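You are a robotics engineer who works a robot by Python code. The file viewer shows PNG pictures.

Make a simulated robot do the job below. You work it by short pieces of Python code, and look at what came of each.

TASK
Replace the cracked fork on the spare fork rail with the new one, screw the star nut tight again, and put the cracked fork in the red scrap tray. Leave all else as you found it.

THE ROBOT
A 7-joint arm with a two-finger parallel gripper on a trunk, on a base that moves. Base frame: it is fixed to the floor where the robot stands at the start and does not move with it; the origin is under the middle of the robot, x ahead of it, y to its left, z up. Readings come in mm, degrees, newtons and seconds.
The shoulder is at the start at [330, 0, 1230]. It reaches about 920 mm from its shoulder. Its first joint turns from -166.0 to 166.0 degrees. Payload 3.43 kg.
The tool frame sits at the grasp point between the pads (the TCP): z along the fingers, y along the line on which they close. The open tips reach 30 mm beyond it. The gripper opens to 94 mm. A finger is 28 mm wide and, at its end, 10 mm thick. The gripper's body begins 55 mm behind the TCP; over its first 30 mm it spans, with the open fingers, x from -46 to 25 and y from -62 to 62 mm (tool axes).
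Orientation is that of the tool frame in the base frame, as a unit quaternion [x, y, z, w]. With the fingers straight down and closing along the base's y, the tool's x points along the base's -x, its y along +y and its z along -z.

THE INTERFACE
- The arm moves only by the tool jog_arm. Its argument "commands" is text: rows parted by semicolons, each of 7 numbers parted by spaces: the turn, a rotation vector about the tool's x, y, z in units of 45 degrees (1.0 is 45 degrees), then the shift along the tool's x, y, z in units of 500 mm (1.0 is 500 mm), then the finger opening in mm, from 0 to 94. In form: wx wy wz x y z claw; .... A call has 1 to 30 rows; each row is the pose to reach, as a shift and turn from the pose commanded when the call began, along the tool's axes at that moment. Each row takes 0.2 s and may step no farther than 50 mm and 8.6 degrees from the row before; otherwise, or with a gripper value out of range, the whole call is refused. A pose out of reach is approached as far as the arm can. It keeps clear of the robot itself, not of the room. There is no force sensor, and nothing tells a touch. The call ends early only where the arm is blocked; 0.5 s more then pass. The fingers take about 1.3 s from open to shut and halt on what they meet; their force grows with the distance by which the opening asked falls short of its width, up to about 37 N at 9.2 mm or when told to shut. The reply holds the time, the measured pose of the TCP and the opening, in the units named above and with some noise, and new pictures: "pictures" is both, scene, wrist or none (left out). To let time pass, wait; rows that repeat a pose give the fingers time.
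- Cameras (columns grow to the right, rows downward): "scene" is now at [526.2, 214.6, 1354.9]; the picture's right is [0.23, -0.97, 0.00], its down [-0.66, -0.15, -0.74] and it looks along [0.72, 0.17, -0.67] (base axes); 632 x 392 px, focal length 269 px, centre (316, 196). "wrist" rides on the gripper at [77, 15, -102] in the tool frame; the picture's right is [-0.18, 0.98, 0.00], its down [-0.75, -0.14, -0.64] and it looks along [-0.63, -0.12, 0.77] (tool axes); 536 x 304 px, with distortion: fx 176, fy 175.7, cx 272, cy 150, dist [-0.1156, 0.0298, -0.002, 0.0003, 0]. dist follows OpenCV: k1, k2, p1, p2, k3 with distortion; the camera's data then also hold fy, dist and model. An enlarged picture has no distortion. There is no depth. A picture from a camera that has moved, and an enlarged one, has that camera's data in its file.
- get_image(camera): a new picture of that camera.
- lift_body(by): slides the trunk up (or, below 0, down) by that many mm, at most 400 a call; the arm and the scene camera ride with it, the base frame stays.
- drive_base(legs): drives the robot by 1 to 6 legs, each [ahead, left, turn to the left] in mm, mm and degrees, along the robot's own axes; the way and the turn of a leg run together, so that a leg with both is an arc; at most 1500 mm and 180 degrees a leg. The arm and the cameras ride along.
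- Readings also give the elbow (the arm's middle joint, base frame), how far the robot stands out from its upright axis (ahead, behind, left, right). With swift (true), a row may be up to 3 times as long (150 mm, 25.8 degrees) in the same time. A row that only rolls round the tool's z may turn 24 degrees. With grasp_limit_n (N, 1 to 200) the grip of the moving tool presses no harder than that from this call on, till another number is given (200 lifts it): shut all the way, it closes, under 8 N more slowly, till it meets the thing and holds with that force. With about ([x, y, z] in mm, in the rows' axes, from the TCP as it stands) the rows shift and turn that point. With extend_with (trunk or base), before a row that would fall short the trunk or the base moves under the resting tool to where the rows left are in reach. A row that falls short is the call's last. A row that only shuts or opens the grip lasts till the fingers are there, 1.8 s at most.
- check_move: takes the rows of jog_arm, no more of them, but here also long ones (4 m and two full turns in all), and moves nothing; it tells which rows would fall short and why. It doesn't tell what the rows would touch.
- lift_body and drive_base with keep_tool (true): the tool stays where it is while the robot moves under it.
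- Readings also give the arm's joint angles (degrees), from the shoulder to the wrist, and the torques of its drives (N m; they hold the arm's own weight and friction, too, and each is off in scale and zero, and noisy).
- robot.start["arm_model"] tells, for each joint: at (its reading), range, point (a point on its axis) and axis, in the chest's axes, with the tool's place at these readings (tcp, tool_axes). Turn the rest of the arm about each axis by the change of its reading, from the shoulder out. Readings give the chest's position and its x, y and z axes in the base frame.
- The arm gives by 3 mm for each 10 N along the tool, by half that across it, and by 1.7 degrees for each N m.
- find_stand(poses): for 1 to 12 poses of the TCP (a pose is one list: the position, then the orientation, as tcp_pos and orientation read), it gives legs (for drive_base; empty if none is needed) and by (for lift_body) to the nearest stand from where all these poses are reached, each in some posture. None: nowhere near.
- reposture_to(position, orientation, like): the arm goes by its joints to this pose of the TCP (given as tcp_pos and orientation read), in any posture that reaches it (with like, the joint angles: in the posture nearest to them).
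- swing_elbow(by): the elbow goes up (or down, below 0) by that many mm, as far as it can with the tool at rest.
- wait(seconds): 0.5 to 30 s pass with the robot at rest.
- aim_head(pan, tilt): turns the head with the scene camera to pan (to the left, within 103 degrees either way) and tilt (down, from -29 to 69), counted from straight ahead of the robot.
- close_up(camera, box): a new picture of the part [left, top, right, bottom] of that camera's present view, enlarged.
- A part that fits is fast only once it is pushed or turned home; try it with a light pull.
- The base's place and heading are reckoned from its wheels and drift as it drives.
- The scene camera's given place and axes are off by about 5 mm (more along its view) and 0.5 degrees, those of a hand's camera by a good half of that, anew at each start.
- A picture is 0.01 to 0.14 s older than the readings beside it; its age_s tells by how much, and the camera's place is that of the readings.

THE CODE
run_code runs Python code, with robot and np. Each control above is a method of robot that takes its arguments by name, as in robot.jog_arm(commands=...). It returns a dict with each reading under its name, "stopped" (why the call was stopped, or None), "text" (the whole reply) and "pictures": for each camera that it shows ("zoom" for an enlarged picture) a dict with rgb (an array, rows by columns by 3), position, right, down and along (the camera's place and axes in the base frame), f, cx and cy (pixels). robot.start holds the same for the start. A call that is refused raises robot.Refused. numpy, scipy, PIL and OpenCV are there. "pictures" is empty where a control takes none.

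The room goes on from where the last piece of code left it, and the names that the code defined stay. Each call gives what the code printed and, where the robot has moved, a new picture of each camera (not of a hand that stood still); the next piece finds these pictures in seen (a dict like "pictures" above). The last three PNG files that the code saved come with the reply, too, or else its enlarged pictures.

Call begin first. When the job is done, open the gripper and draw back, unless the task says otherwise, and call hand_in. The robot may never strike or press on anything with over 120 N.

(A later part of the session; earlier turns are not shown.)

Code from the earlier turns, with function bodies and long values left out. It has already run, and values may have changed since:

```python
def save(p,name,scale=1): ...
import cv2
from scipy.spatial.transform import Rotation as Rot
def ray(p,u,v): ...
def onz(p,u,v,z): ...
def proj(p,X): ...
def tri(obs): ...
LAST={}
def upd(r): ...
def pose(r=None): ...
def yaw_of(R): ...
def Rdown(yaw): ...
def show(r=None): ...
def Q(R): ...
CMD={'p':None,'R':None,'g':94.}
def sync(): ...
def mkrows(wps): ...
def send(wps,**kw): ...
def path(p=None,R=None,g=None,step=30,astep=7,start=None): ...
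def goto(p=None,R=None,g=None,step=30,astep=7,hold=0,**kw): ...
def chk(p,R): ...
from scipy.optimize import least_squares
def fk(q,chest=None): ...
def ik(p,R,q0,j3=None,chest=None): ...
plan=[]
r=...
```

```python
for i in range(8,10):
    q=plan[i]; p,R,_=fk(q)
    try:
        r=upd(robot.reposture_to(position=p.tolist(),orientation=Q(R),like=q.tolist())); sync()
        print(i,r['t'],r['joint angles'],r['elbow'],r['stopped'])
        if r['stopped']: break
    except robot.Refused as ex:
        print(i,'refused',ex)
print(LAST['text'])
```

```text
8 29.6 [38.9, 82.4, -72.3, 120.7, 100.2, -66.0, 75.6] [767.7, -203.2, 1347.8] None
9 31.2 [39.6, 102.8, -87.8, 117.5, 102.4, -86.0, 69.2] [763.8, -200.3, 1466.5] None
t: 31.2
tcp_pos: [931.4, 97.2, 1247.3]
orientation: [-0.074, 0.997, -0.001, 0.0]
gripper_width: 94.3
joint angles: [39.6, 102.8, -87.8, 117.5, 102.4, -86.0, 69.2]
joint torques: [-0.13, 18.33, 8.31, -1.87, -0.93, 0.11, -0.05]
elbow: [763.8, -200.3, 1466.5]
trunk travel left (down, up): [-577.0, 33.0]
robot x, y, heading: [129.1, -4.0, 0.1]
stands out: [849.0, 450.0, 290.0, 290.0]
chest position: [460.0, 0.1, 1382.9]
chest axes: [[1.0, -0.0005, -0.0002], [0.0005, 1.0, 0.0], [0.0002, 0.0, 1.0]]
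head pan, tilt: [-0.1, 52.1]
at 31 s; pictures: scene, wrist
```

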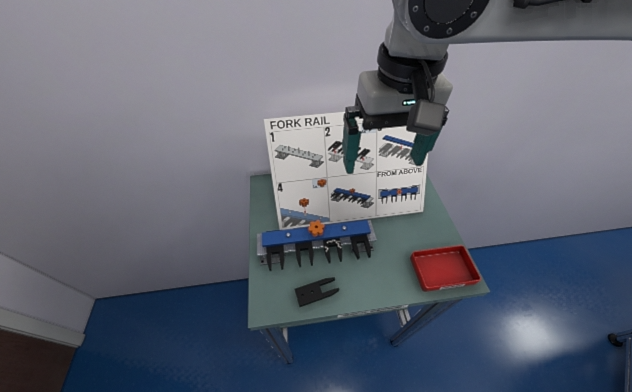

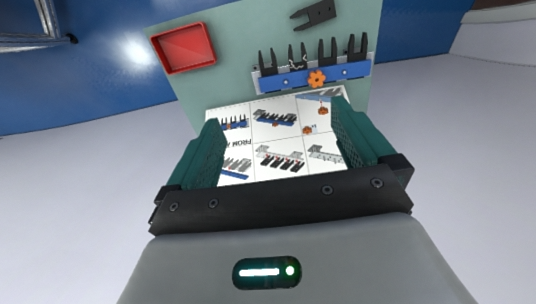

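```python
r=upd(robot.lift_body(by=-190)); sync(); show()
def zoom(cam,box):
    return upd_pic(robot.close_up(camera=cam,box=[int(round(b)) for b in box]))
def upd_pic(r):
    z=r['pictures']['zoom']; z=dict(z); z['tcp']=pose(); return z
def pic(cam):
    z=dict(robot.get_image(camera=cam)['pictures'][cam]); z['tcp']=pose(); return z
def zat(cam,X,mag=6,P=None):
    P=P or pic(cam); u,v=proj(P,X)[0]; H,W=P['rgb'].shape[:2]
    w,h=W/mag,H/mag
    l=min(max(u-w/2,0),W-w);t=min(max(v-h/2,0),H-h)
    return zoom(cam,[l,t,l+w,t+h])
goto([960,192,1030],Rdown(8.5)); show()
a=zat('wrist',[978,195,935],2.2); b=zat('wrist',[978,195,935],5); 
print({k:v for k,v in b.items() if k!='rgb'}, b['rgb'].shape)
save(a,'a.png',2);save(b,'b.png',2)
```

```text
t 34.1 p [ 932.    97.4 1057.5] yaw 8.49 z-axis [0.0, 0.0, -1.0] w 94.3 stop None
   q [39.5, 102.9, -88.0, 117.6, 102.4, -85.7, 69.4] tq [0.14, 17.29, 8.51, -1.07, -0.93, 0.32, 0.03]
t 35.3 p [ 959.8  193.4 1029. ] yaw 8.49 z-axis [-0.0018, -0.0021, -1.0] w 94.3 stop None
   q [24.0, 99.9, -92.3, 106.0, 99.0, -85.1, 72.8] tq [0.53, 19.24, 8.88, -1.38, -0.94, 0.23, 0.08]
{'position': array([ 881.2,  196.6, 1130.8]), 'right': array([ 0.04,  1.  , -0.  ]), 'down': array([ 0.77, -0.03,  0.64]), 'along': array([ 0.64, -0.02, -0.77]), 'f': 853.3, 'cx': 260.3, 'cy': 364.5, 'age_s': 0.021, 'tcp': (array([ 959.8,  193.4, 1029. ]), array([[-0.99, -0.15, -0.  ],
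       [-0.15,  0.99, -0.  ],
       [ 0.  , -0.  , -1.  ]]))} (306, 536, 3)
at 35 s; pictures: scene, wrist, a.png, b.png
```

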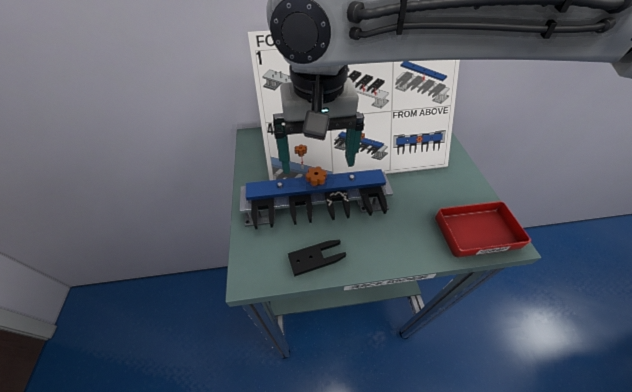

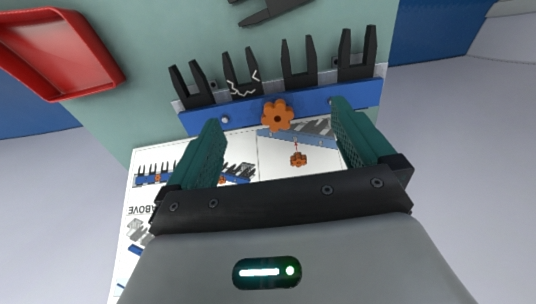

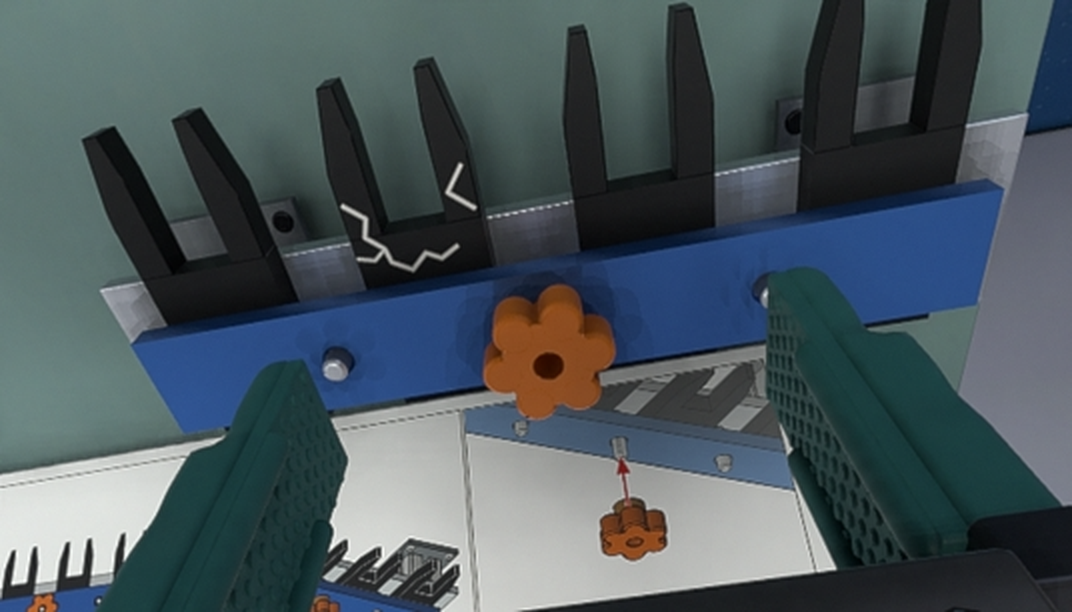

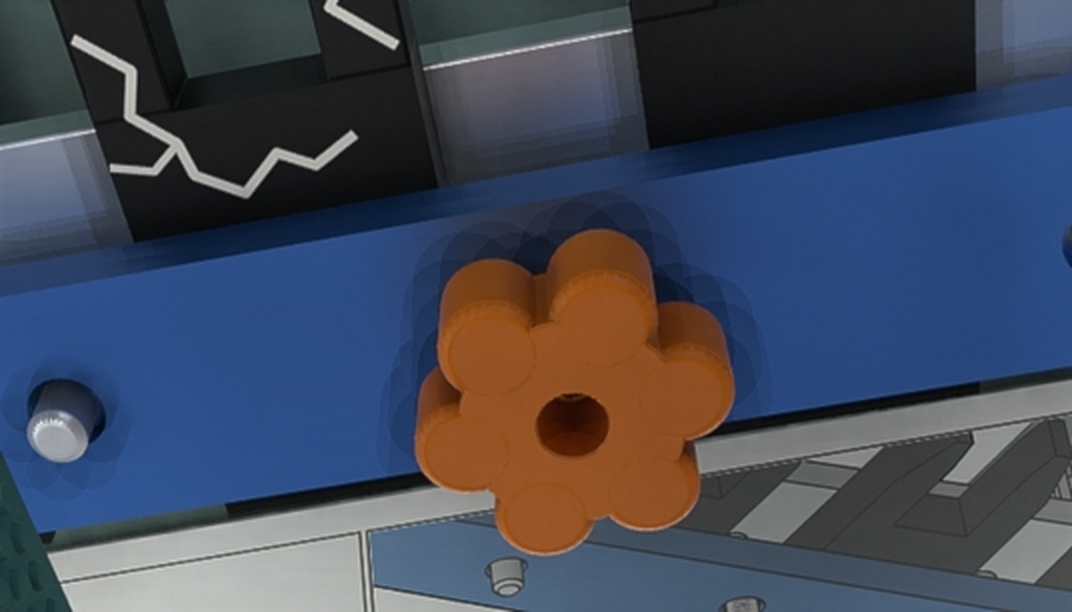

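```python
def Rt(yaw,tx=0,ty=0): return Rdown(yaw)@Rot.from_rotvec([tx,ty,0],degrees=True).as_matrix()
NUT=np.array([978,195,946.]); 
CRK=np.array([948,152,915.])
views=[]
def grab(tag):
    r=upd(robot.wait(seconds=0.5))
    P=pic('wrist'); v={'tag':tag,'full':P,'nut':zat('wrist',NUT,5,P),'wide':zat('wrist',[970,190,925],2.2,P),'crk':zat('wrist',CRK,5,P),'tcp':pose(),'q':LAST['joint angles']}
    views.append(v); return v
seq=[([960,192,1030],(8.5,0,0)),([985,196,995],(8.5,0,0)),([1010,200,1060],(8.5,0,0)),([978,195,1010],(-50,0,0)),([978,180,1010],(-90,0,0)),([978,195,1010],(8.5,0,20)),([970,195,1020],(8.5,0,-20)),([978,195,1010],(70,0,0)),([978,180,1010],(120,0,0)),([965,190,1010],(188.5,0,0))]
for p,o in seq:
    r=goto(p,Rt(*o)); 
    if r['stopped']: break
    grab(o); show()
def sheet(ims,name,cols=3,scale=1):
    h=max(i.shape[0] for i in ims);w=max(i.shape[1] for i in ims);rows=-(-len(ims)//cols)
    A=np.zeros((rows*h,cols*w,3),np.uint8)
    for k,i in enumerate(ims): A[k//cols*h:k//cols*h+i.shape[0],k%cols*w:k%cols*w+i.shape[1]]=i
    save({'rgb':A},name,scale)
sheet([v['nut']['rgb'] for v in views],'a.png'); sheet([v['wide']['rgb'] for v in views],'b.png')
```

```text
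t 36.1 p [ 959.7  193.5 1029. ] yaw 8.49 z-axis [0.0, 0.0, -1.0] w 94.3 stop None
   q [24.1, 99.9, -92.3, 106.1, 99.0, -85.0, 72.9] tq [0.37, 19.32, 9.06, -1.6, -0.89, 0.2, -0.03]
t 37.5 p [984.7 196.6 993.8] yaw 8.49 z-axis [0.0, 0.0, -1.0] w 94.3 stop None
   q [21.8, 96.3, -95.2, 100.4, 95.3, -83.7, 69.5] tq [-0.05, 21.1, 8.63, -0.32, -0.9, 0.19, -0.05]
t 39.1 p [1009.2  201.9 1060.6] yaw 8.49 z-axis [0.0, 0.0, -1.0] w 94.3 stop None
   q [19.2, 100.8, -90.5, 92.7, 100.8, -89.0, 64.8] tq [-0.11, 21.05, 8.51, -0.67, -0.82, 0.22, 0.05]
t 41.8 p [ 976.6  196.3 1009.8] yaw -50.05 z-axis [-0.0017, -0.0036, -1.0] w 94.3 stop None
   q [21.8, 101.5, -97.1, 101.6, 100.1, -81.0, 128.3] tq [0.28, 20.11, 8.6, -1.55, -0.92, 0.19, -0.05]
t 43.8 p [ 977.   181.2 1009.3] yaw -89.84 z-axis [-0.0042, -0.0014, -1.0] w 94.3 stop None
   q [23.6, 103.9, -99.2, 103.0, 101.9, -78.2, 166.8] tq [0.42, 19.77, 8.57, -1.9, -0.84, 0.15, -0.03]
t 47.7 p [ 976.   196.8 1009.1] yaw 8.57 z-axis [-0.3339, -0.0548, -0.941] w 94.3 stop None
   q [14.8, 93.2, -88.9, 82.5, 110.2, -101.7, 61.1] tq [0.17, 23.63, 8.36, -0.17, -0.44, 0.02, 0.06]
t 49.8 p [ 969.5  197.1 1019.3] yaw 8.60 z-axis [0.3359, 0.053, -0.9404] w 94.3 stop None
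   q [28.5, 96.7, -94.6, 119.2, 73.7, -80.3, 84.6] tq [0.25, 18.5, 8.98, -1.12, -1.14, 0.25, 0.03]
t 52.7 p [ 977.6  196.1 1007.9] yaw 70.05 z-axis [-0.0007, 0.0044, -1.0] w 94.3 stop None
   q [22.7, 96.8, -93.1, 102.3, 95.9, -85.3, 9.0] tq [0.56, 21.12, 8.78, -0.43, -0.89, 0.14, 0.03]
t 55.2 p [ 976.3  181.9 1009.1] yaw 119.90 z-axis [0.0, -0.0, -1.0] w 94.3 stop None
   q [24.7, 95.5, -91.5, 103.6, 95.0, -87.3, -41.4] tq [0.23, 19.98, 8.96, -0.51, -0.91, 0.17, 0.05]
t 58.1 p [ 963.5  192.4 1009. ] yaw -171.51 z-axis [0.0003, -0.004, -1.0] w 94.3 stop None
   q [24.1, 93.6, -90.0, 105.6, 93.4, -89.2, -107.1] tq [0.58, 19.84, 8.56, 0.18, -0.99, 0.26, -0.03]
at 58 s; pictures: scene, wrist, a.png, b.png
```

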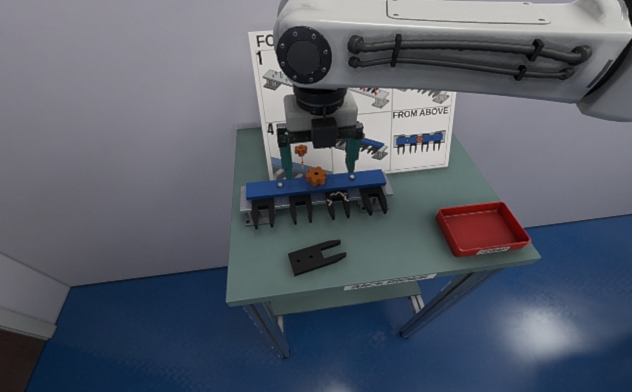

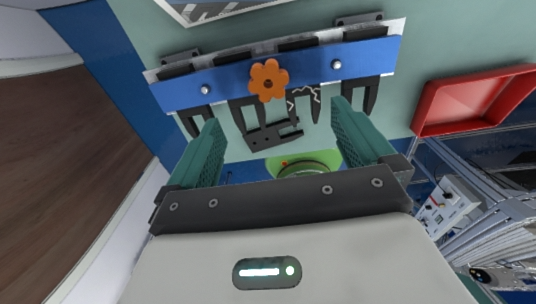

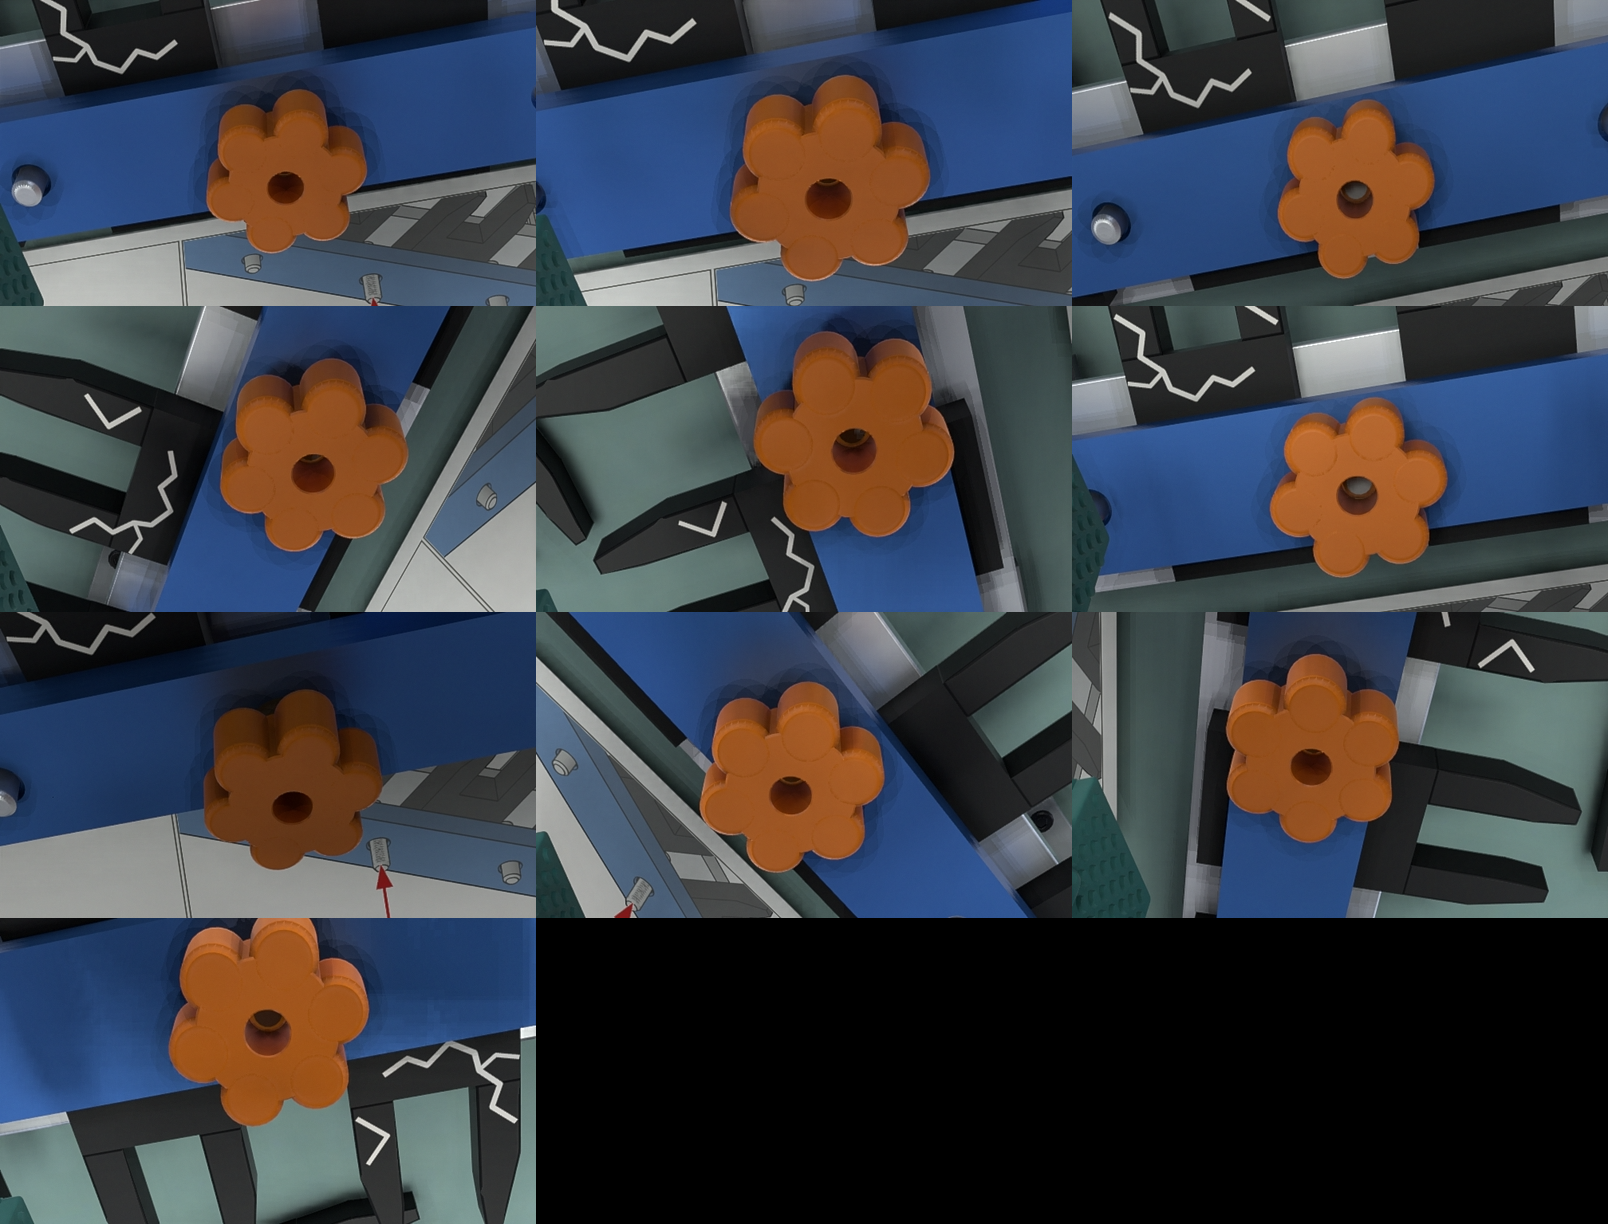

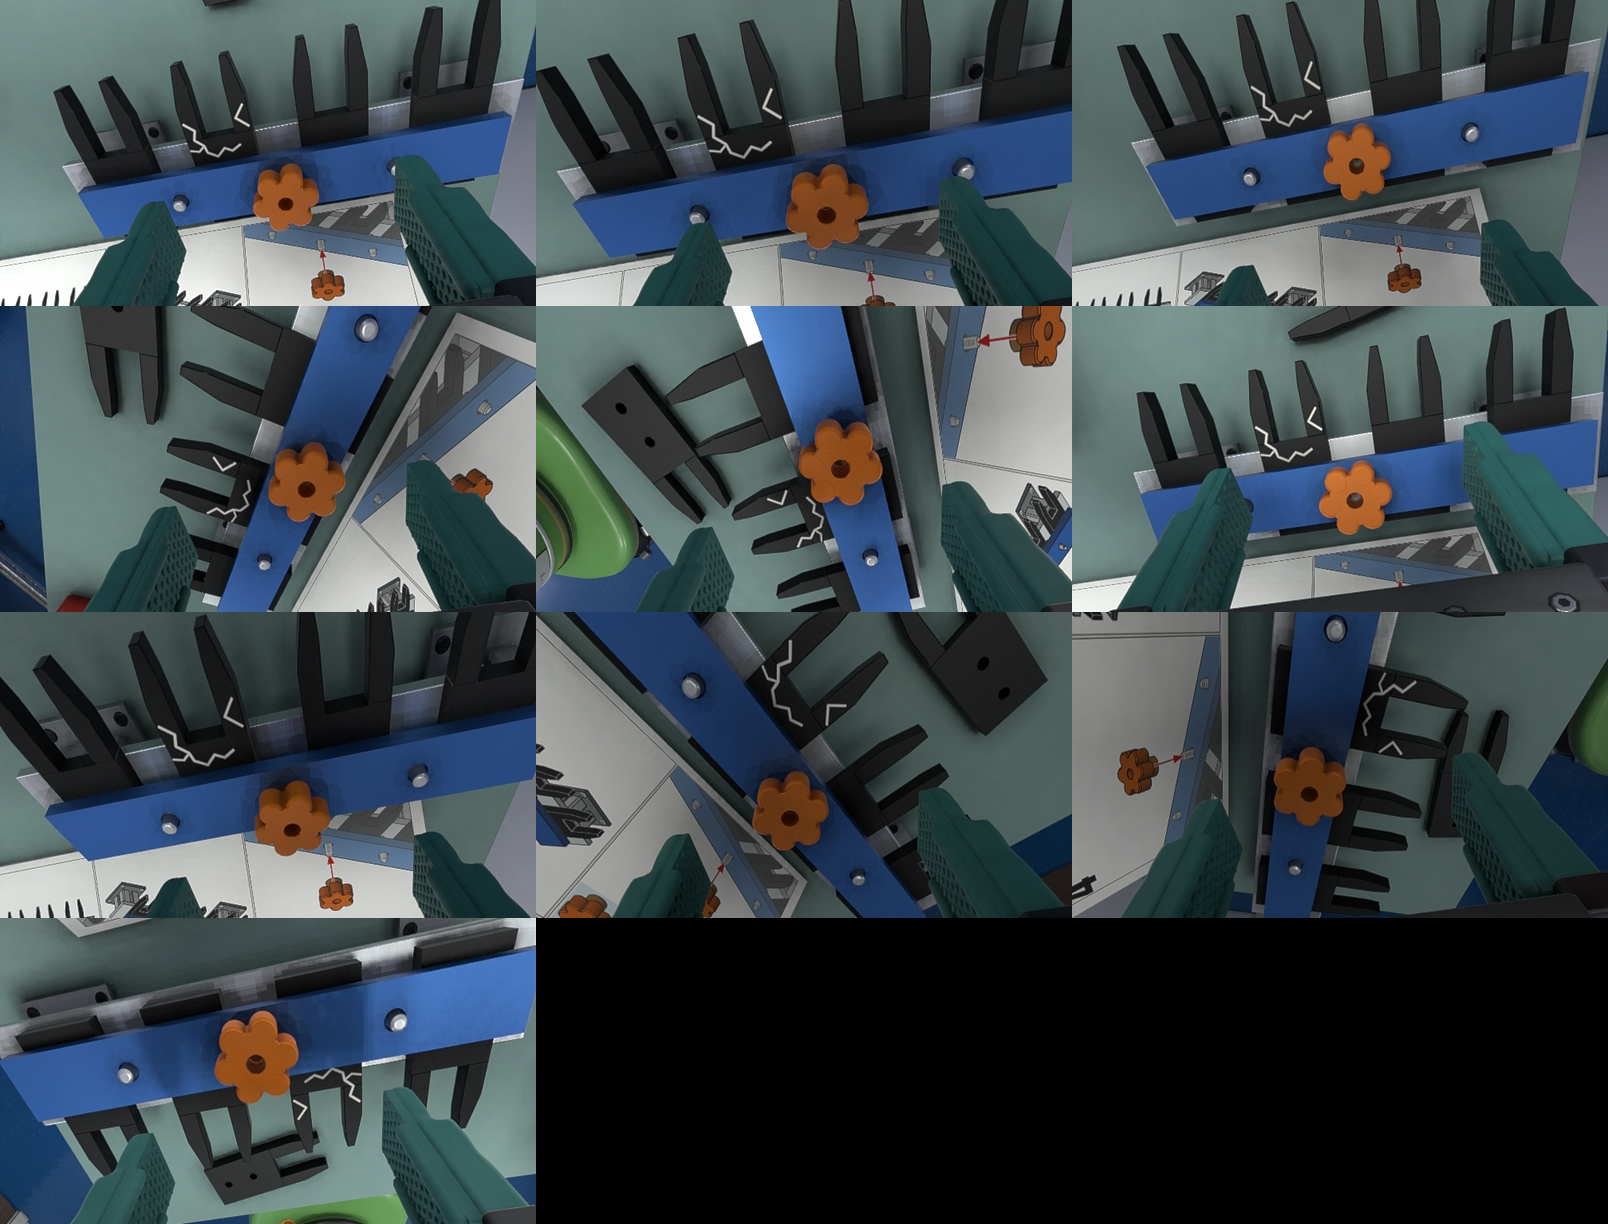

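```python
def loc(k,u,v): return (u-536*(k%3), v-306*(k//3))
nutpx=[(285.5,187),(828.5,198.5),(1355,199),(313,473),(854,450),(1357.5,495.5),(292.5,807),(791,795),(1311,767),(268,1032.5)]
obs=[]
for k,(u,v) in enumerate(nutpx): obs.append(('nut',views[k]['nut'],*loc(k,u,v)))
for k,(u,v) in {0:(180,205),1:(697,217.5),2:(1249.5,178),3:(264,565),4:(871,558),6:(169,827),7:(692,688),8:(1336,630),9:(399,1022)}.items(): obs.append(('pinR',views[k]['wide'],*loc(k,u,v)))
for k,(u,v) in {1:(965,171.5),2:(1471,133),3:(367,329),6:(420,778),7:(858,880),8:(1295,869),9:(126,1075)}.items(): obs.append(('pinL',views[k]['wide'],*loc(k,u,v)))
for k,(u,v) in {0:(122,71),1:(628,57.5),2:(1197,104),3:(168,505),4:(811,569),5:(1196,399),6:(94,651),9:(450,1044)}.items(): obs.append(('crk',views[k]['nut'],*loc(k,u,v)))
CAL=np.zeros(6)
def cor(P,c=None):
    # corrected wrist picture: c = shift (mm) and turn (deg) in the camera's own axes
    c=CAL if c is None else c
    M=np.stack([P['right'],P['down'],P['along']],1); U,_,Vt=np.linalg.svd(M); M=U@Vt
    M2=M@Rot.from_rotvec(c[3:6],degrees=True).as_matrix()
    Q_=dict(P); Q_['position']=P['position']+M@c[:3]; Q_['right'],Q_['down'],Q_['along']=M2.T
    return Q_
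names=['nut','pinR','pinL','crk']
X0=np.concatenate([tri([(p,u,v) for n,p,u,v in obs if n==m])[0] for m in names])
for m in names: print(m,tri([(p,u,v) for n,p,u,v in obs if n==m]))
def res(x):
    e=[]
    for n,p,u,v in obs:
        X=x[6+3*names.index(n):][:3]; o,d=ray(cor(p,x[:6]),u,v); w=X-o; e+=list((w-d*(w@d))/0.4)
    return np.array(e+list(x[:3]/3)+list(x[3:6]/0.3))
s=least_squares(res,np.r_[np.zeros(6),X0]); print(s.x[:6]); print(s.x[6:].reshape(-1,3))
print('sd',np.sqrt(np.diag(np.linalg.inv(s.jac.T@s.jac))))
for m in names: print(m,tri([(cor(p,s.x[:6]),u,v) for n,p,u,v in obs if n==m]))
print(views[0]['nut']['right'].tolist())
```

```text
nut (array([986.22, 197.83, 946.61]), [1.08, 1.61, 0.38, 1.13, 2.94, 1.27, 1.69, 3.04, 2.43, 3.05])
pinR (array([996.71, 127.71, 925.76]), [1.47, 1.1, 0.24, 0.92, 2.08, 1.41, 3.22, 2.49, 2.74])
pinL (array([975.51, 267.43, 925.42]), [1.51, 0.56, 1.23, 1.54, 1.86, 1.92, 2.25])
crk (array([970.4 , 155.64, 911.14]), [1.08, 1.13, 0.38, 1.31, 2.73, 1.26, 1.7, 2.95])
[-3.6   2.73 -1.25  0.3   0.29  0.55]
[[986.24 196.71 949.56]
 [996.07 127.06 928.26]
 [976.39 266.75 927.62]
 [969.64 154.77 913.68]]
sd [0.61 0.68 0.78 0.16 0.19 0.15 0.16 0.14 0.7  0.28 0.34 0.71 0.3  0.4  0.72 0.21 0.26 0.79]
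nut (array([986.24, 196.71, 949.56]), [0.05, 0.35, 0.56, 0.77, 0.64, 0.36, 0.26, 1.14, 0.35, 0.65])
pinR (array([996.07, 127.06, 928.26]), [0.45, 0.08, 0.8, 0.68, 0.49, 0.35, 1.23, 0.32, 0.79])
pinL (array([976.39, 266.75, 927.62]), [0.62, 0.64, 0.98, 0.56, 0.61, 0.43, 0.68])
crk (array([969.64, 154.77, 913.68]), [0.46, 0.12, 0.66, 2.09, 1.26, 0.32, 0.78, 0.45])
[0.0362, 0.9993, 0.0004]
at 58 s; pictures: none, as the robot has not moved
```

```python
CAL=s.x[:6].copy()
goto([940,195,1020],Rdown(100)); goto([930,100,1000],Rdown(8.5)); show()
fv=[]
for g in [94,50,10]:
    goto(g=g,hold=2); upd(robot.wait(seconds=0.5)); z=zoom('wrist',[176,85,376,199]); z['w']=LAST['gripper_width']; fv.append(z); print(z['w'])
for z,n in zip(fv,'abc'):
    im=z['rgb'].copy(); im=cv2.resize(im,None,fx=2,fy=2,interpolation=cv2.INTER_CUBIC); p,R=z['tcp']
    for sgn in (-1,1):
        for X in [(0,sgn*z['w']/2,30),(14,sgn*z['w']/2,0),(-14,sgn*z['w']/2,0),(0,sgn*z['w']/2,0),(0,sgn*(z['w']/2+10),30)]:
            u,v=proj(cor(z),p+R@np.array(X))[0]*2; cv2.circle(im,(int(u),int(v)),3,(255,0,0),-1)
    save({'rgb':im},n+'.png')
```

```text
t 64.3 p [928.3 102.1 998.6] yaw 8.49 z-axis [0.0021, -0.0018, -1.0] w 94.3 stop None
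   q [38.6, 100.3, -95.1, 119.3, 96.5, -80.7, 71.2] tq [0.21, 16.89, 8.63, -1.36, -0.92, 0.09, -0.13]
94.3
50.3
10.0
at 70 s; pictures: scene, wrist, a.png, b.png, c.png
```

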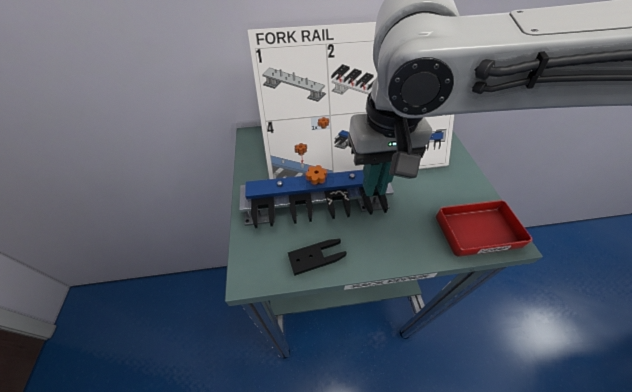

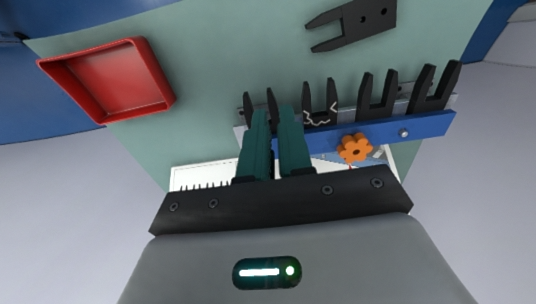

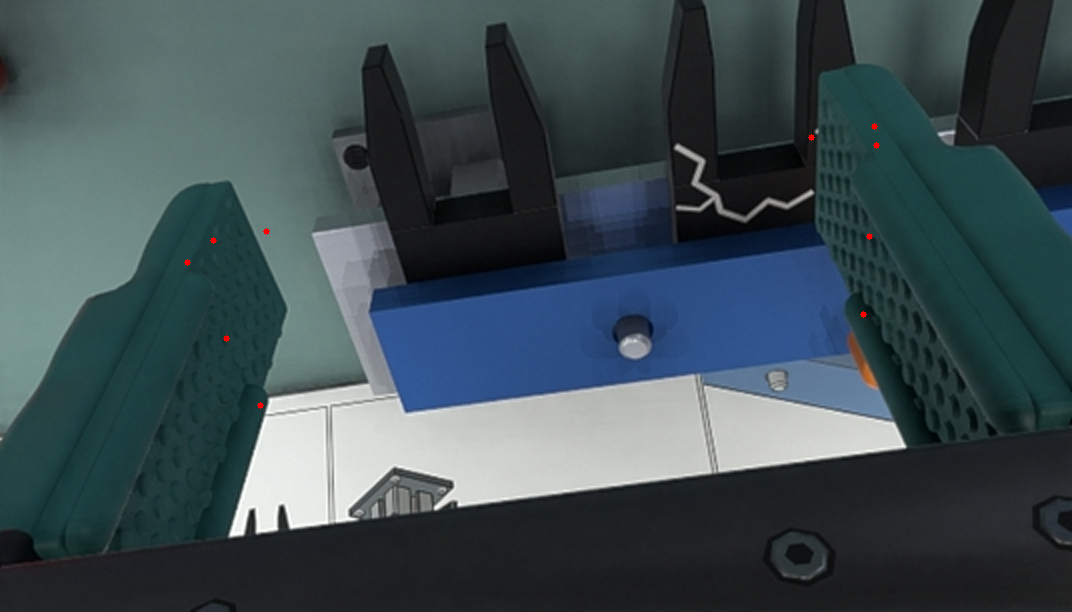

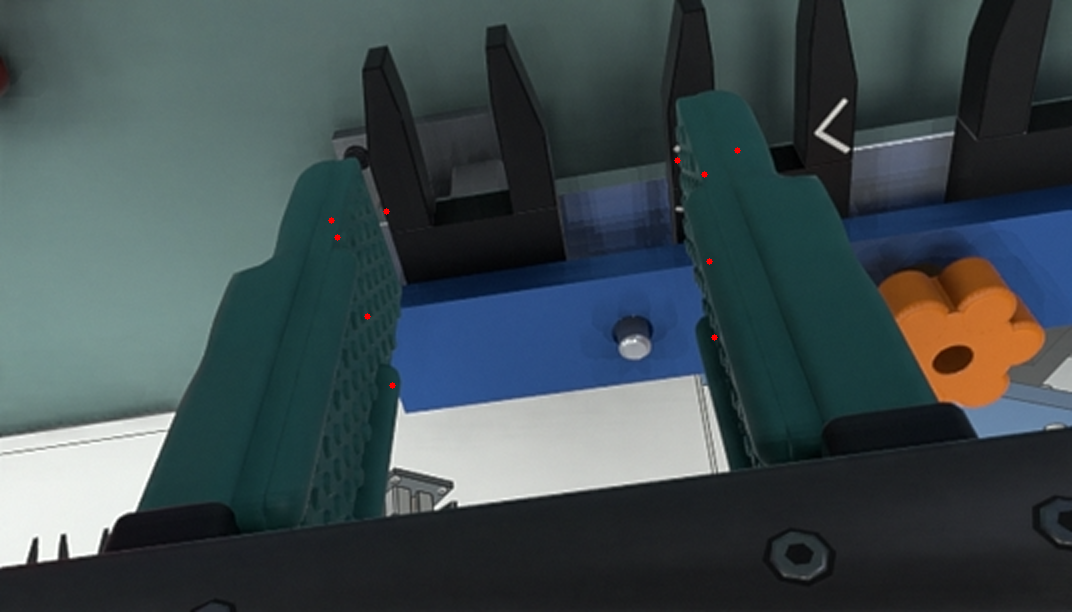

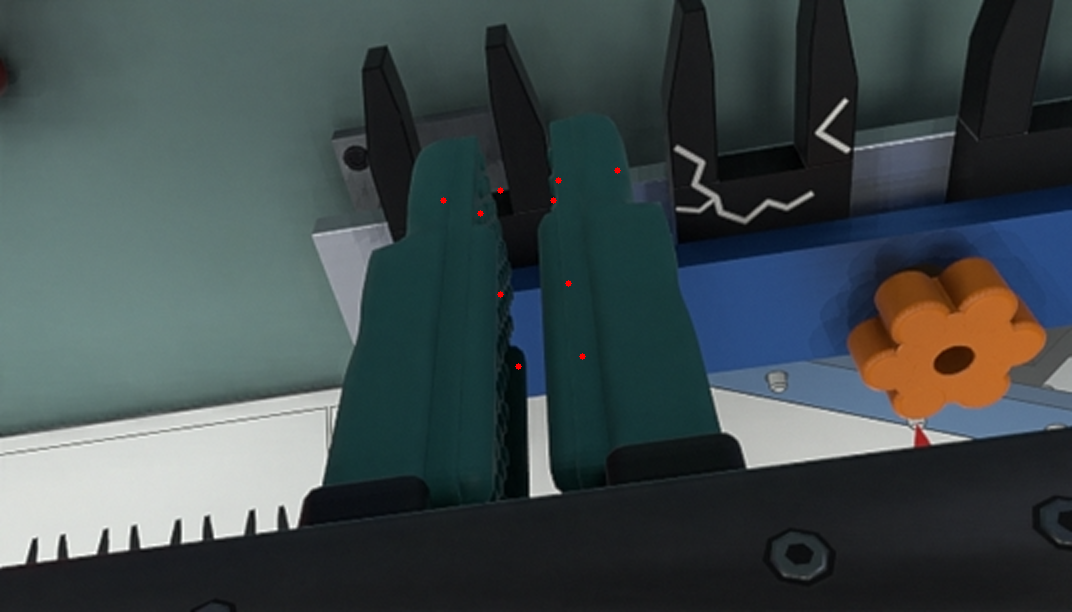

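```python
def tray(z,u,v,c=None):
    o,d=ray(cor(z,c),u,v); p,R=z['tcp']; return R.T@(o-p),R.T@d
F={'Lnear':(-1,[(230,182),(356,159),(475,137)]),'Lfar':(-1,[(287,310),(403,290)]),'Rnear':(1,[(820,73),(677,99),(550,122)]),'Rfar':(1,[(816,228)])}
for c in [np.zeros(6),CAL]:
  for n,(sg,px) in F.items():
    A=np.zeros((3,3));b=np.zeros(3);out=[]
    for z,(u,v) in zip(fv,px):
        o,d=tray(z,u/2,v/2,c); out.append((o+d*(sg*z['w']/2-o[1])/d[1]).round(1))
        o=o-[0,sg*z['w']/2,0];M=np.eye(3)-np.outer(d,d);A+=M;b+=M@o
    print(n,out,np.linalg.solve(A,b) if len(px)>1 else '')
print(tray(fv[0],0,0,np.zeros(6))[0],tray(fv[0],0,0)[0])
```

```text
Lnear [array([ 10.4, -47.2,  31.9]), array([ 10.1, -25.2,  33.1]), array([ 9.3, -5. , 35.3])] [11.27  0.63 30.7 ]
Lfar [array([-17.6, -47.1,  32.3]), array([-19.3, -25.2,  35.5])] [-14.     2.24  27.46]
Rnear [array([17.6, 47.2, 19.7]), array([25.7, 25.2,  2.4]), array([-21.2,   5. ,  99.1])] [12.17  3.01 30.59]
Rfar [array([-8. , 47.2, 18.9])] 
Lnear [array([ 13.3, -47.2,  24.2]), array([ 14.6, -25.2,  21.7]), array([19. , -5. , 12.8])] [11.13 -2.04 28.91]
Lfar [array([-13.4, -47.1,  24.4]), array([-12.6, -25.2,  23.7])] [-14.18  -0.6   25.86]
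Rnear [array([12.7, 47.2, 26.5]), array([13.8, 25.2, 24.1]), array([ 6.6,  5. , 38.9])] [11.99  0.4  27.82]
Rfar [array([-15.3,  47.2,  26.1])] 
[  76.15   13.96 -102.57] [  75.53   10.19 -105.28]
at 70 s; pictures: none, as the robot has not moved
```

```python
TH=8.02; O=np.array([986.2,196.8,0]); RZ=Rot.from_euler('z',TH,degrees=True).as_matrix()
def W(u,v,z): return O+RZ@np.array([u,v,z],float)
def L(X): return RZ.T@(np.array(X)-O)
def T(lst):
    X,e=tri([(cor(p),u,v) for p,u,v in lst]); return L(X),e
vw=lambda k,u,v:(views[k]['wide'],*loc(k,u,v))
print('barFR',T([(fv[0],185,156),(a,66,172.5),vw(2,1147,168),vw(6,46,816)]))
print('barBR',T([(fv[0],202.5,206),(a,90.5,216.5),vw(2,1175,220),vw(6,90,860)]))
print('barFL',T([(a,501.5,94),vw(2,1586,72),vw(9,43,1125)]))
print('plateFR',T([(fv[0],156.5,116.5),(a,50.5,145),vw(2,1131,145),vw(6,17,775)]))
def ortho(P,z,u0,u1,v0,v1,res=0.25,c=True,grid=10):
    # image up = +u (away from the robot), image left = +v
    us=np.arange(u1,u0,-res);vs=np.arange(v1,v0,-res); U,V=np.meshgrid(us,vs,indexing='ij')
    X=O+np.stack([U.ravel(),V.ravel(),np.full(U.size,z)],1)@RZ.T
    px=proj(cor(P) if c else P,X).astype(np.float32).reshape(*U.shape,2)
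    im=cv2.remap(P['rgb'].astype(np.uint8),px[...,0],px[...,1],cv2.INTER_CUBIC)
    im=(255*(im/255.)**0.65).astype(np.uint8)
    if grid:
        for u in range(int(np.ceil(u0/grid))*grid,int(u1)+1,grid):
            y=int(round((u1-u)/res)); cv2.line(im,(0,y),(8,y),(255,255,0),1); cv2.putText(im,str(u),(10,y+4),0,0.35,(255,255,0))
            for v in range(int(np.ceil(v0/grid))*grid,int(v1)+1,grid):
                x=int(round((v1-v)/res)); cv2.circle(im,(x,y),1,(255,255,0),-1)
        for v in range(int(np.ceil(v0/grid))*grid,int(v1)+1,grid):
            x=int(round((v1-v)/res)); cv2.putText(im,str(v),(x-8,12),0,0.35,(255,255,0))
    return im
sheet([ortho(views[k]['wide'],913,-90,40,-150,150) for k in (2,9)],'a.png',1)
sheet([ortho(views[k]['nut'],949.5,-30,30,-30,30,0.125) for k in (1,2,4,9)],'b.png',2)
```

```text
barFR (array([ -17.03, -135.17,  922.91]), [0.53, 0.47, 0.77, 0.5])
barBR (array([  18.29, -135.2 ,  923.18]), [0.53, 0.81, 0.7, 1.09])
barFL (array([-18.65, 133.34, 925.38]), [0.85, 0.23, 0.86])
plateFR (array([ -28.95, -150.74,  899.44]), [1.01, 0.36, 1.58, 1.3])
at 70 s; pictures: a.png, b.png
```

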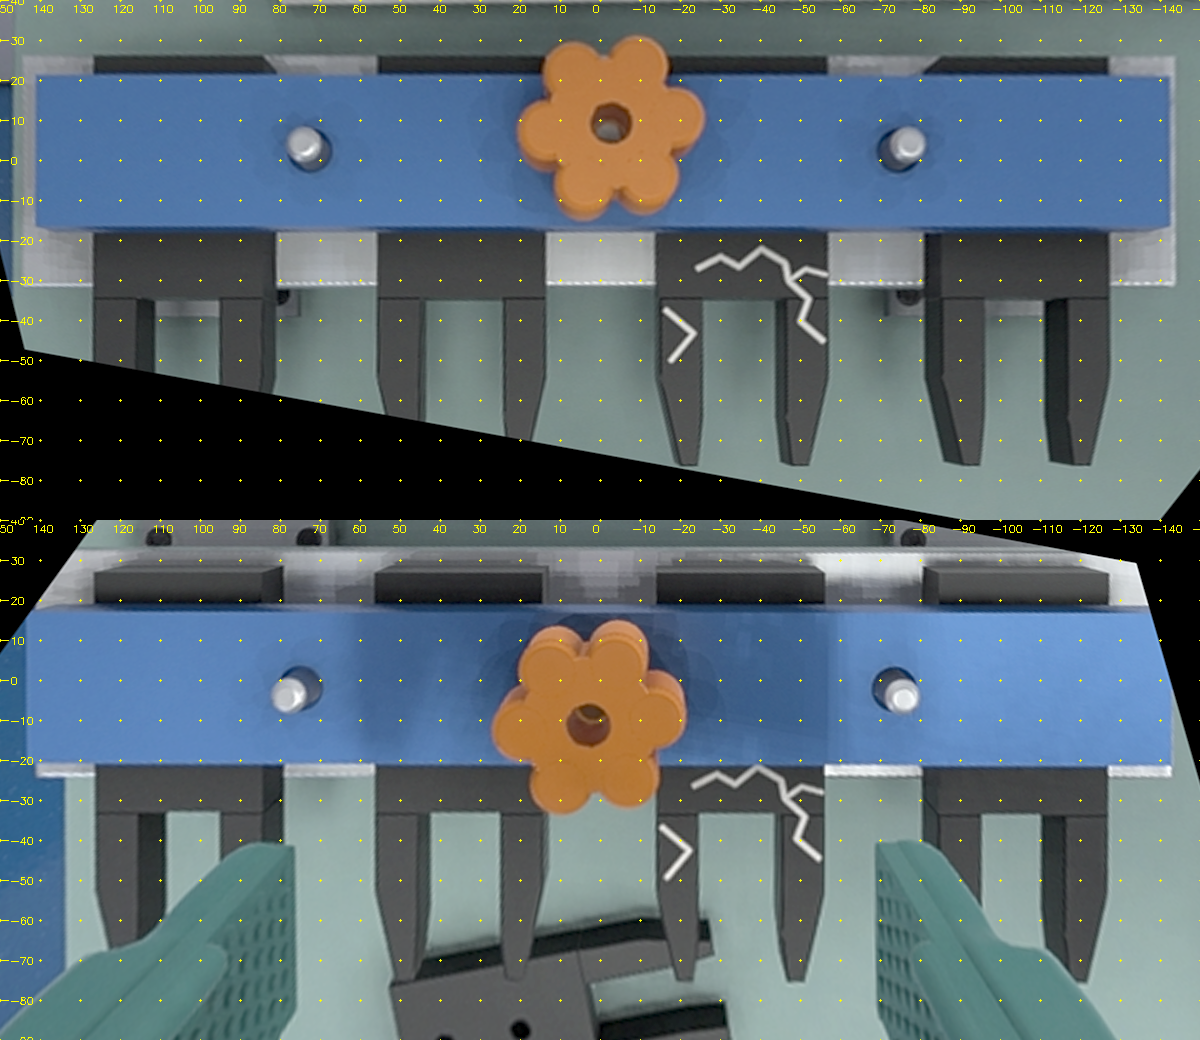

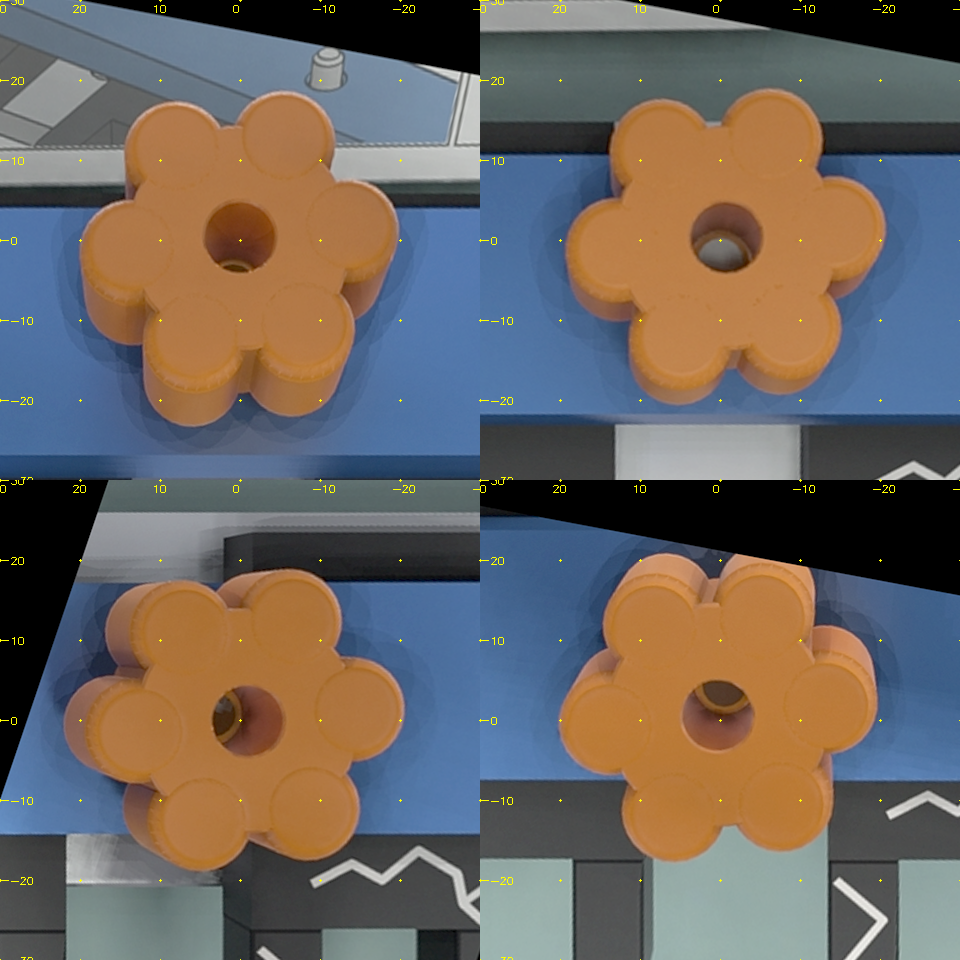

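```python
def err():
    p,R=pose(); return p-CMD['p'], Rot.from_matrix(R@CMD['R'].T).as_rotvec(degrees=True)
def trim(n=4,amp=0.6):
    # average several fresh readings in free air and take the bias into the commanded pose
    p0,R0=CMD['p'].copy(),CMD['R'].copy(); E=[];A=[]
    for i in range(n):
        goto(p0+[0,0,amp*(1 if i%2==0 else -1)*(i<n-1)],R0,hold=1); e,a_=err(); E.append(e);A.append(a_)
    E=np.array(E);A=np.array(A); print('trim',E.mean(0),'sd',E.std(0),'ang',A.mean(0),A.std(0))
    CMD['p']=CMD['p']+E.mean(0); CMD['R']=Rot.from_rotvec(A.mean(0),degrees=True).as_matrix()@CMD['R']
    return goto(p0,R0,hold=1)
goto(W(0,0,1000),Rdown(-15.5),g=2); trim(6)
for tip in [958,955,953,952,951,950,949,948,947,946]:
    goto(W(0,0,tip+30),hold=2); e,a_=err(); print(tip,e,a_,LAST['joint torques'],LAST['chest position'][2])
    if e[2]>2.2: break
goto(W(0,0,1000)); print(err())
```

```text
trim [-0.8   1.05 -1.2 ] sd [0.67 0.62 0.63] ang [-0.1   0.13  0.02] [0.   0.   0.05]
958 [-1.2  0.8 -0.7] [-0.1   0.13  0.1 ] [0.54, 21.14, 8.46, -0.9, -0.84, 0.28, -0.07] 1191.3
955 [-1.3  0.3  0.5] [-0.1   0.13  0.1 ] [0.72, 21.48, 9.35, -0.35, -0.92, 0.16, 0.04] 1194.1
953 [-0.8  1.   1.6] [-0.1   0.13  0.1 ] [0.77, 20.39, 8.12, -0.94, -0.93, 0.2, 0.02] 1194.1
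952 [-0.3 -0.3  0.5] [-0.1   0.13 -0.01] [0.3, 20.11, 8.68, -1.45, -0.88, 0.28, -0.08] 1194.1
951 [-1.5  0.5 -0.1] [-0.1   0.13 -0.01] [0.36, 20.13, 8.83, -1.0, -0.84, 0.16, -0.06] 1194.1
950 [-1.3  0.5  0.5] [-0.1   0.13  0.1 ] [0.73, 19.88, 9.07, -1.07, -0.84, 0.18, -0.05] 1194.1
949 [-0.7  0.2  0.5] [-0.1   0.13 -0.01] [0.69, 20.91, 9.02, -1.47, -0.8, 0.17, -0.02] 1194.1
948 [-0.5  0.3  1.1] [-0.1   0.13  0.1 ] [0.46, 20.93, 9.16, -1.09, -0.84, 0.11, 0.01] 1194.1
947 [-0.7  0.7  1.5] [-0.11  0.02 -0.01] [0.22, 19.68, 7.72, -0.26, -0.87, 0.23, -0.02] 1194.2
946 [-0.7  0.7  2.4] [ 0.   -0.   -0.01] [0.14, 18.67, 7.02, -1.36, -0.75, 0.41, -0.02] 1194.3
(array([-1.3,  0.7, -0.3]), array([-0.1 ,  0.13, -0.01]))
at 84 s; pictures: scene, wrist
```

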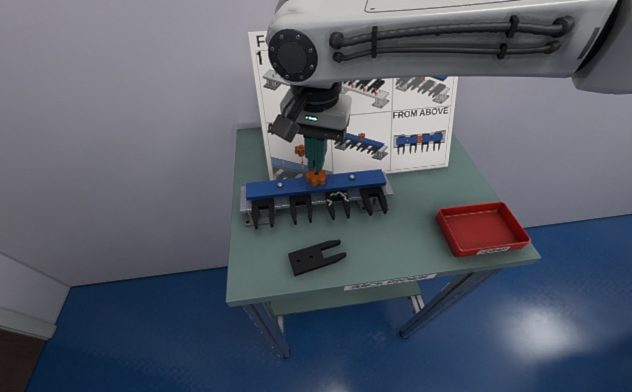

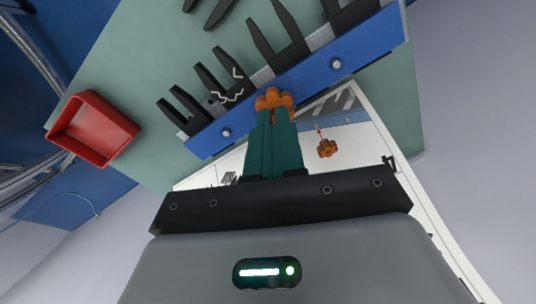

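```python
z=fv[0]; M=np.stack([z['right'],z['down'],z['along']],1); CAL[:3]+=M.T@np.array([0,0,-1.1]); print(CAL, tray(z,0,0)[0])
goto(W(0,0,1000),Rdown(-75.5),g=56,hold=2); show(); print(err())
REF_scene=zat('scene',W(0,0,915),3)
goto(W(0,0,957),step=10,hold=2); show(); print(err())
z=zat('wrist',W(0,0,945),4); save(z,'a.png',2); zs=zat('scene',W(0,0,940),6); save(zs,'b.png',1.5)
p,R=z['tcp']
```

```text
[-3.6   2.02 -0.4   0.3   0.29  0.55] [  75.54   10.19 -104.18]
t 86.8 p [ 985.1  196.3 1000.9] yaw -75.46 z-axis [0.0016, -0.0012, -1.0] w 56.4 stop None
   q [20.8, 102.1, -99.7, 100.0, 100.3, -78.5, 152.6] tq [0.79, 21.36, 8.86, -1.43, -0.88, 0.12, 0.02]
(array([-1.1, -0.5,  0.9]), array([-0.07, -0.09,  0.04]))
t 88.3 p [985.5 198.4 957.9] yaw -75.46 z-axis [0.0016, -0.0012, -1.0] w 56.4 stop None
   q [20.3, 98.1, -102.7, 99.9, 95.9, -76.3, 153.5] tq [0.66, 20.54, 8.41, -1.09, -0.88, 0.37, 0.03]
(array([-0.7,  1.6,  0.9]), array([-0.07, -0.09,  0.04]))
at 88 s; pictures: scene, wrist, a.png, b.png
```

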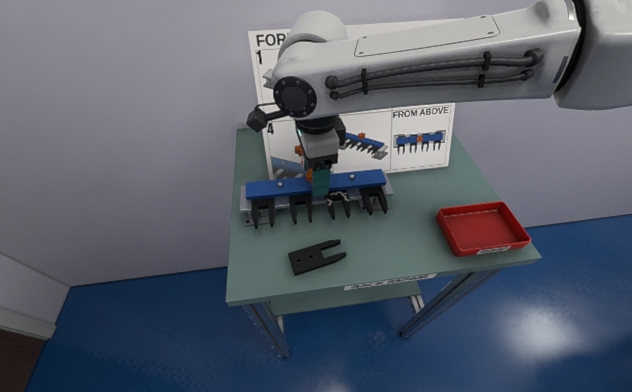

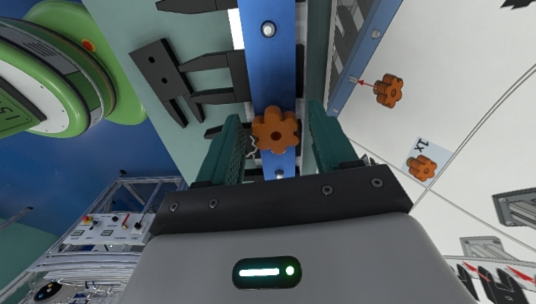

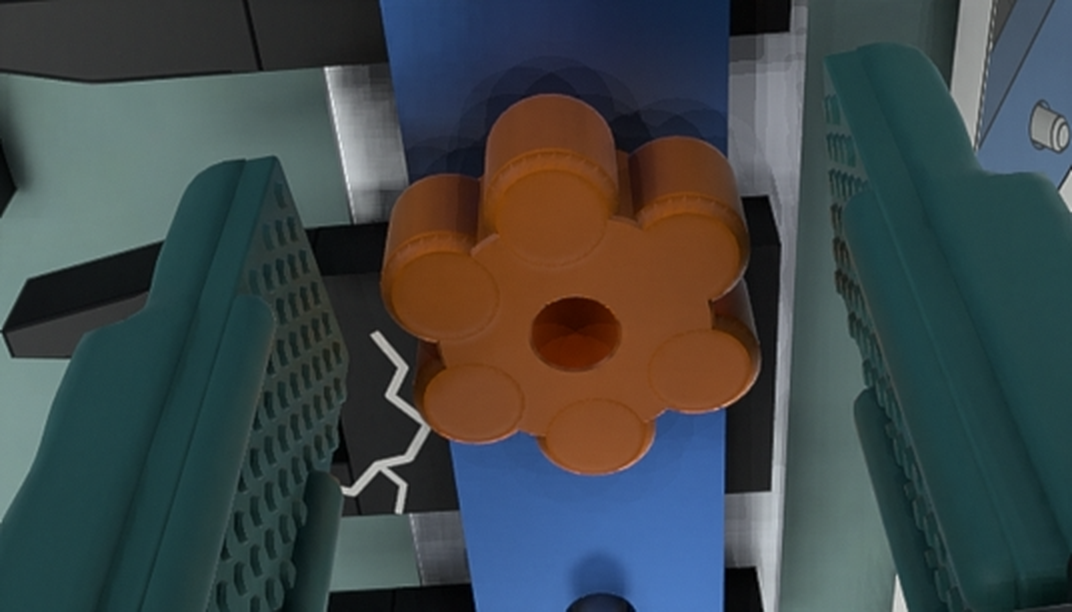

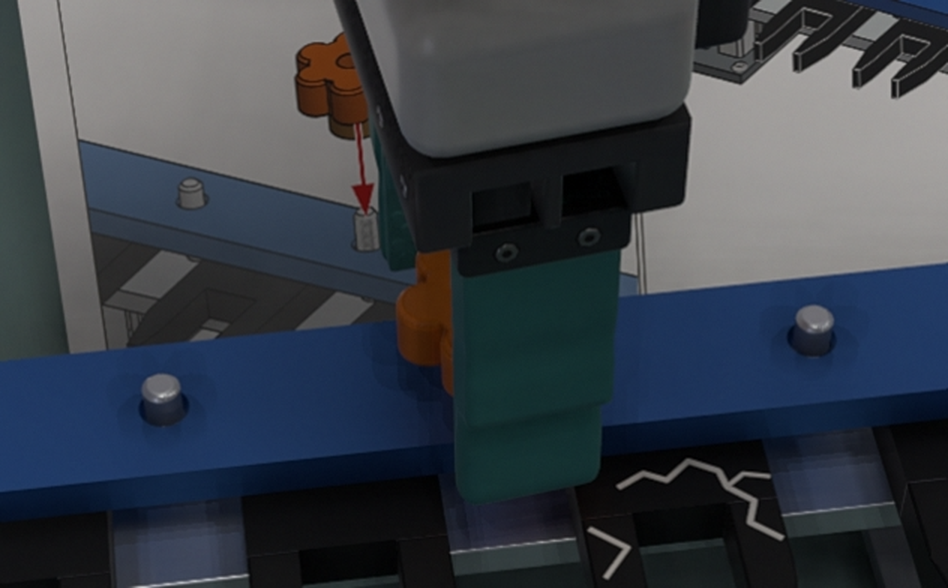

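```python
from scipy import ndimage as ndi
def tortho(P,zt,x0,x1,y0,y1,res=0.1,grid=5,gamma=0.65):
    # tool-frame plan view: image up = +x(tool), image right = +y(tool)
    xs=np.arange(x1,x0,-res);ys=np.arange(y0,y1,res); Xg,Yg=np.meshgrid(xs,ys,indexing='ij')
    p,R=P['tcp']; X=p+np.stack([Xg.ravel(),Yg.ravel(),np.full(Xg.size,zt)],1)@R.T
    px=proj(cor(P),X).astype(np.float32).reshape(*Xg.shape,2)
    im=cv2.remap(P['rgb'].astype(np.uint8),px[...,0],px[...,1],cv2.INTER_CUBIC)
    im=(255*(im/255.)**gamma).astype(np.uint8)
    if grid:
        for x in range(int(np.ceil(x0/grid))*grid,int(x1)+1,grid):
            r_=int(round((x1-x)/res)); cv2.putText(im,str(x),(2,r_+4),0,0.35,(255,255,0))
            for y in range(int(np.ceil(y0/grid))*grid,int(y1)+1,grid):
                cv2.circle(im,(int(round((y-y0)/res)),r_),1,(255,255,0),-1)
        for y in range(int(np.ceil(y0/grid))*grid,int(y1)+1,grid):
            cv2.putText(im,str(y),(int(round((y-y0)/res))-8,12),0,0.35,(255,255,0))
    return im
def circ(im,rpx,search=None):
    # centre of the best dark-inside circle of radius rpx (pixels)
    g=ndi.gaussian_filter(np.log(im.astype(np.float32).sum(2)+30),1.5)
    n=int(rpx+6); yy,xx=np.mgrid[-n:n+1,-n:n+1]; rr=np.hypot(yy,xx)+1e-6
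    gy,gx=np.gradient(g); m=np.hypot(gx,gy); k=np.percentile(m,90); gx=gx/(m+k);gy=gy/(m+k)
    w=np.exp(-(rr-rpx)**2/(2*1.5**2)); w/=w.sum()
    sc=cv2.filter2D(gx,-1,(w*xx/rr).astype(np.float32))+cv2.filter2D(gy,-1,(w*yy/rr).astype(np.float32))
    if search is not None:
        (cy,cx),rad=search; Y,X=np.mgrid[:sc.shape[0],:sc.shape[1]]; sc=np.where(np.hypot(Y-cy,X-cx)<rad,sc,-1)
    i,j=np.unravel_index(np.argmax(sc),sc.shape); return i,j,float(sc[i,j])
def thole(P,zt,x,y,rad,span=6):
    h=span+rad+2; im=tortho(P,zt,x-h,x+h,y-h,y+h,0.1,0,1); best=None
    for r_ in np.arange(rad-0.4,rad+0.41,0.1):
        i,j,sc=circ(im,r_*10,((h*10,h*10),span*10))
        if best is None or sc>best[3]: best=(round(x+h-i*0.1,2),round(y-h+j*0.1,2),round(r_,2),round(sc,2))
    return best
zt=z['tcp'][0][2]-948.4
print(zt,thole(z,zt,0,0,4.5))
save({'rgb':tortho(z,zt,-25,25,-32,32,0.08)},'a.png')
```

```text
9.5 (np.float64(-4.1), np.float64(0.9), np.float64(4.6), 0.73)
at 88 s; pictures: a.png
```

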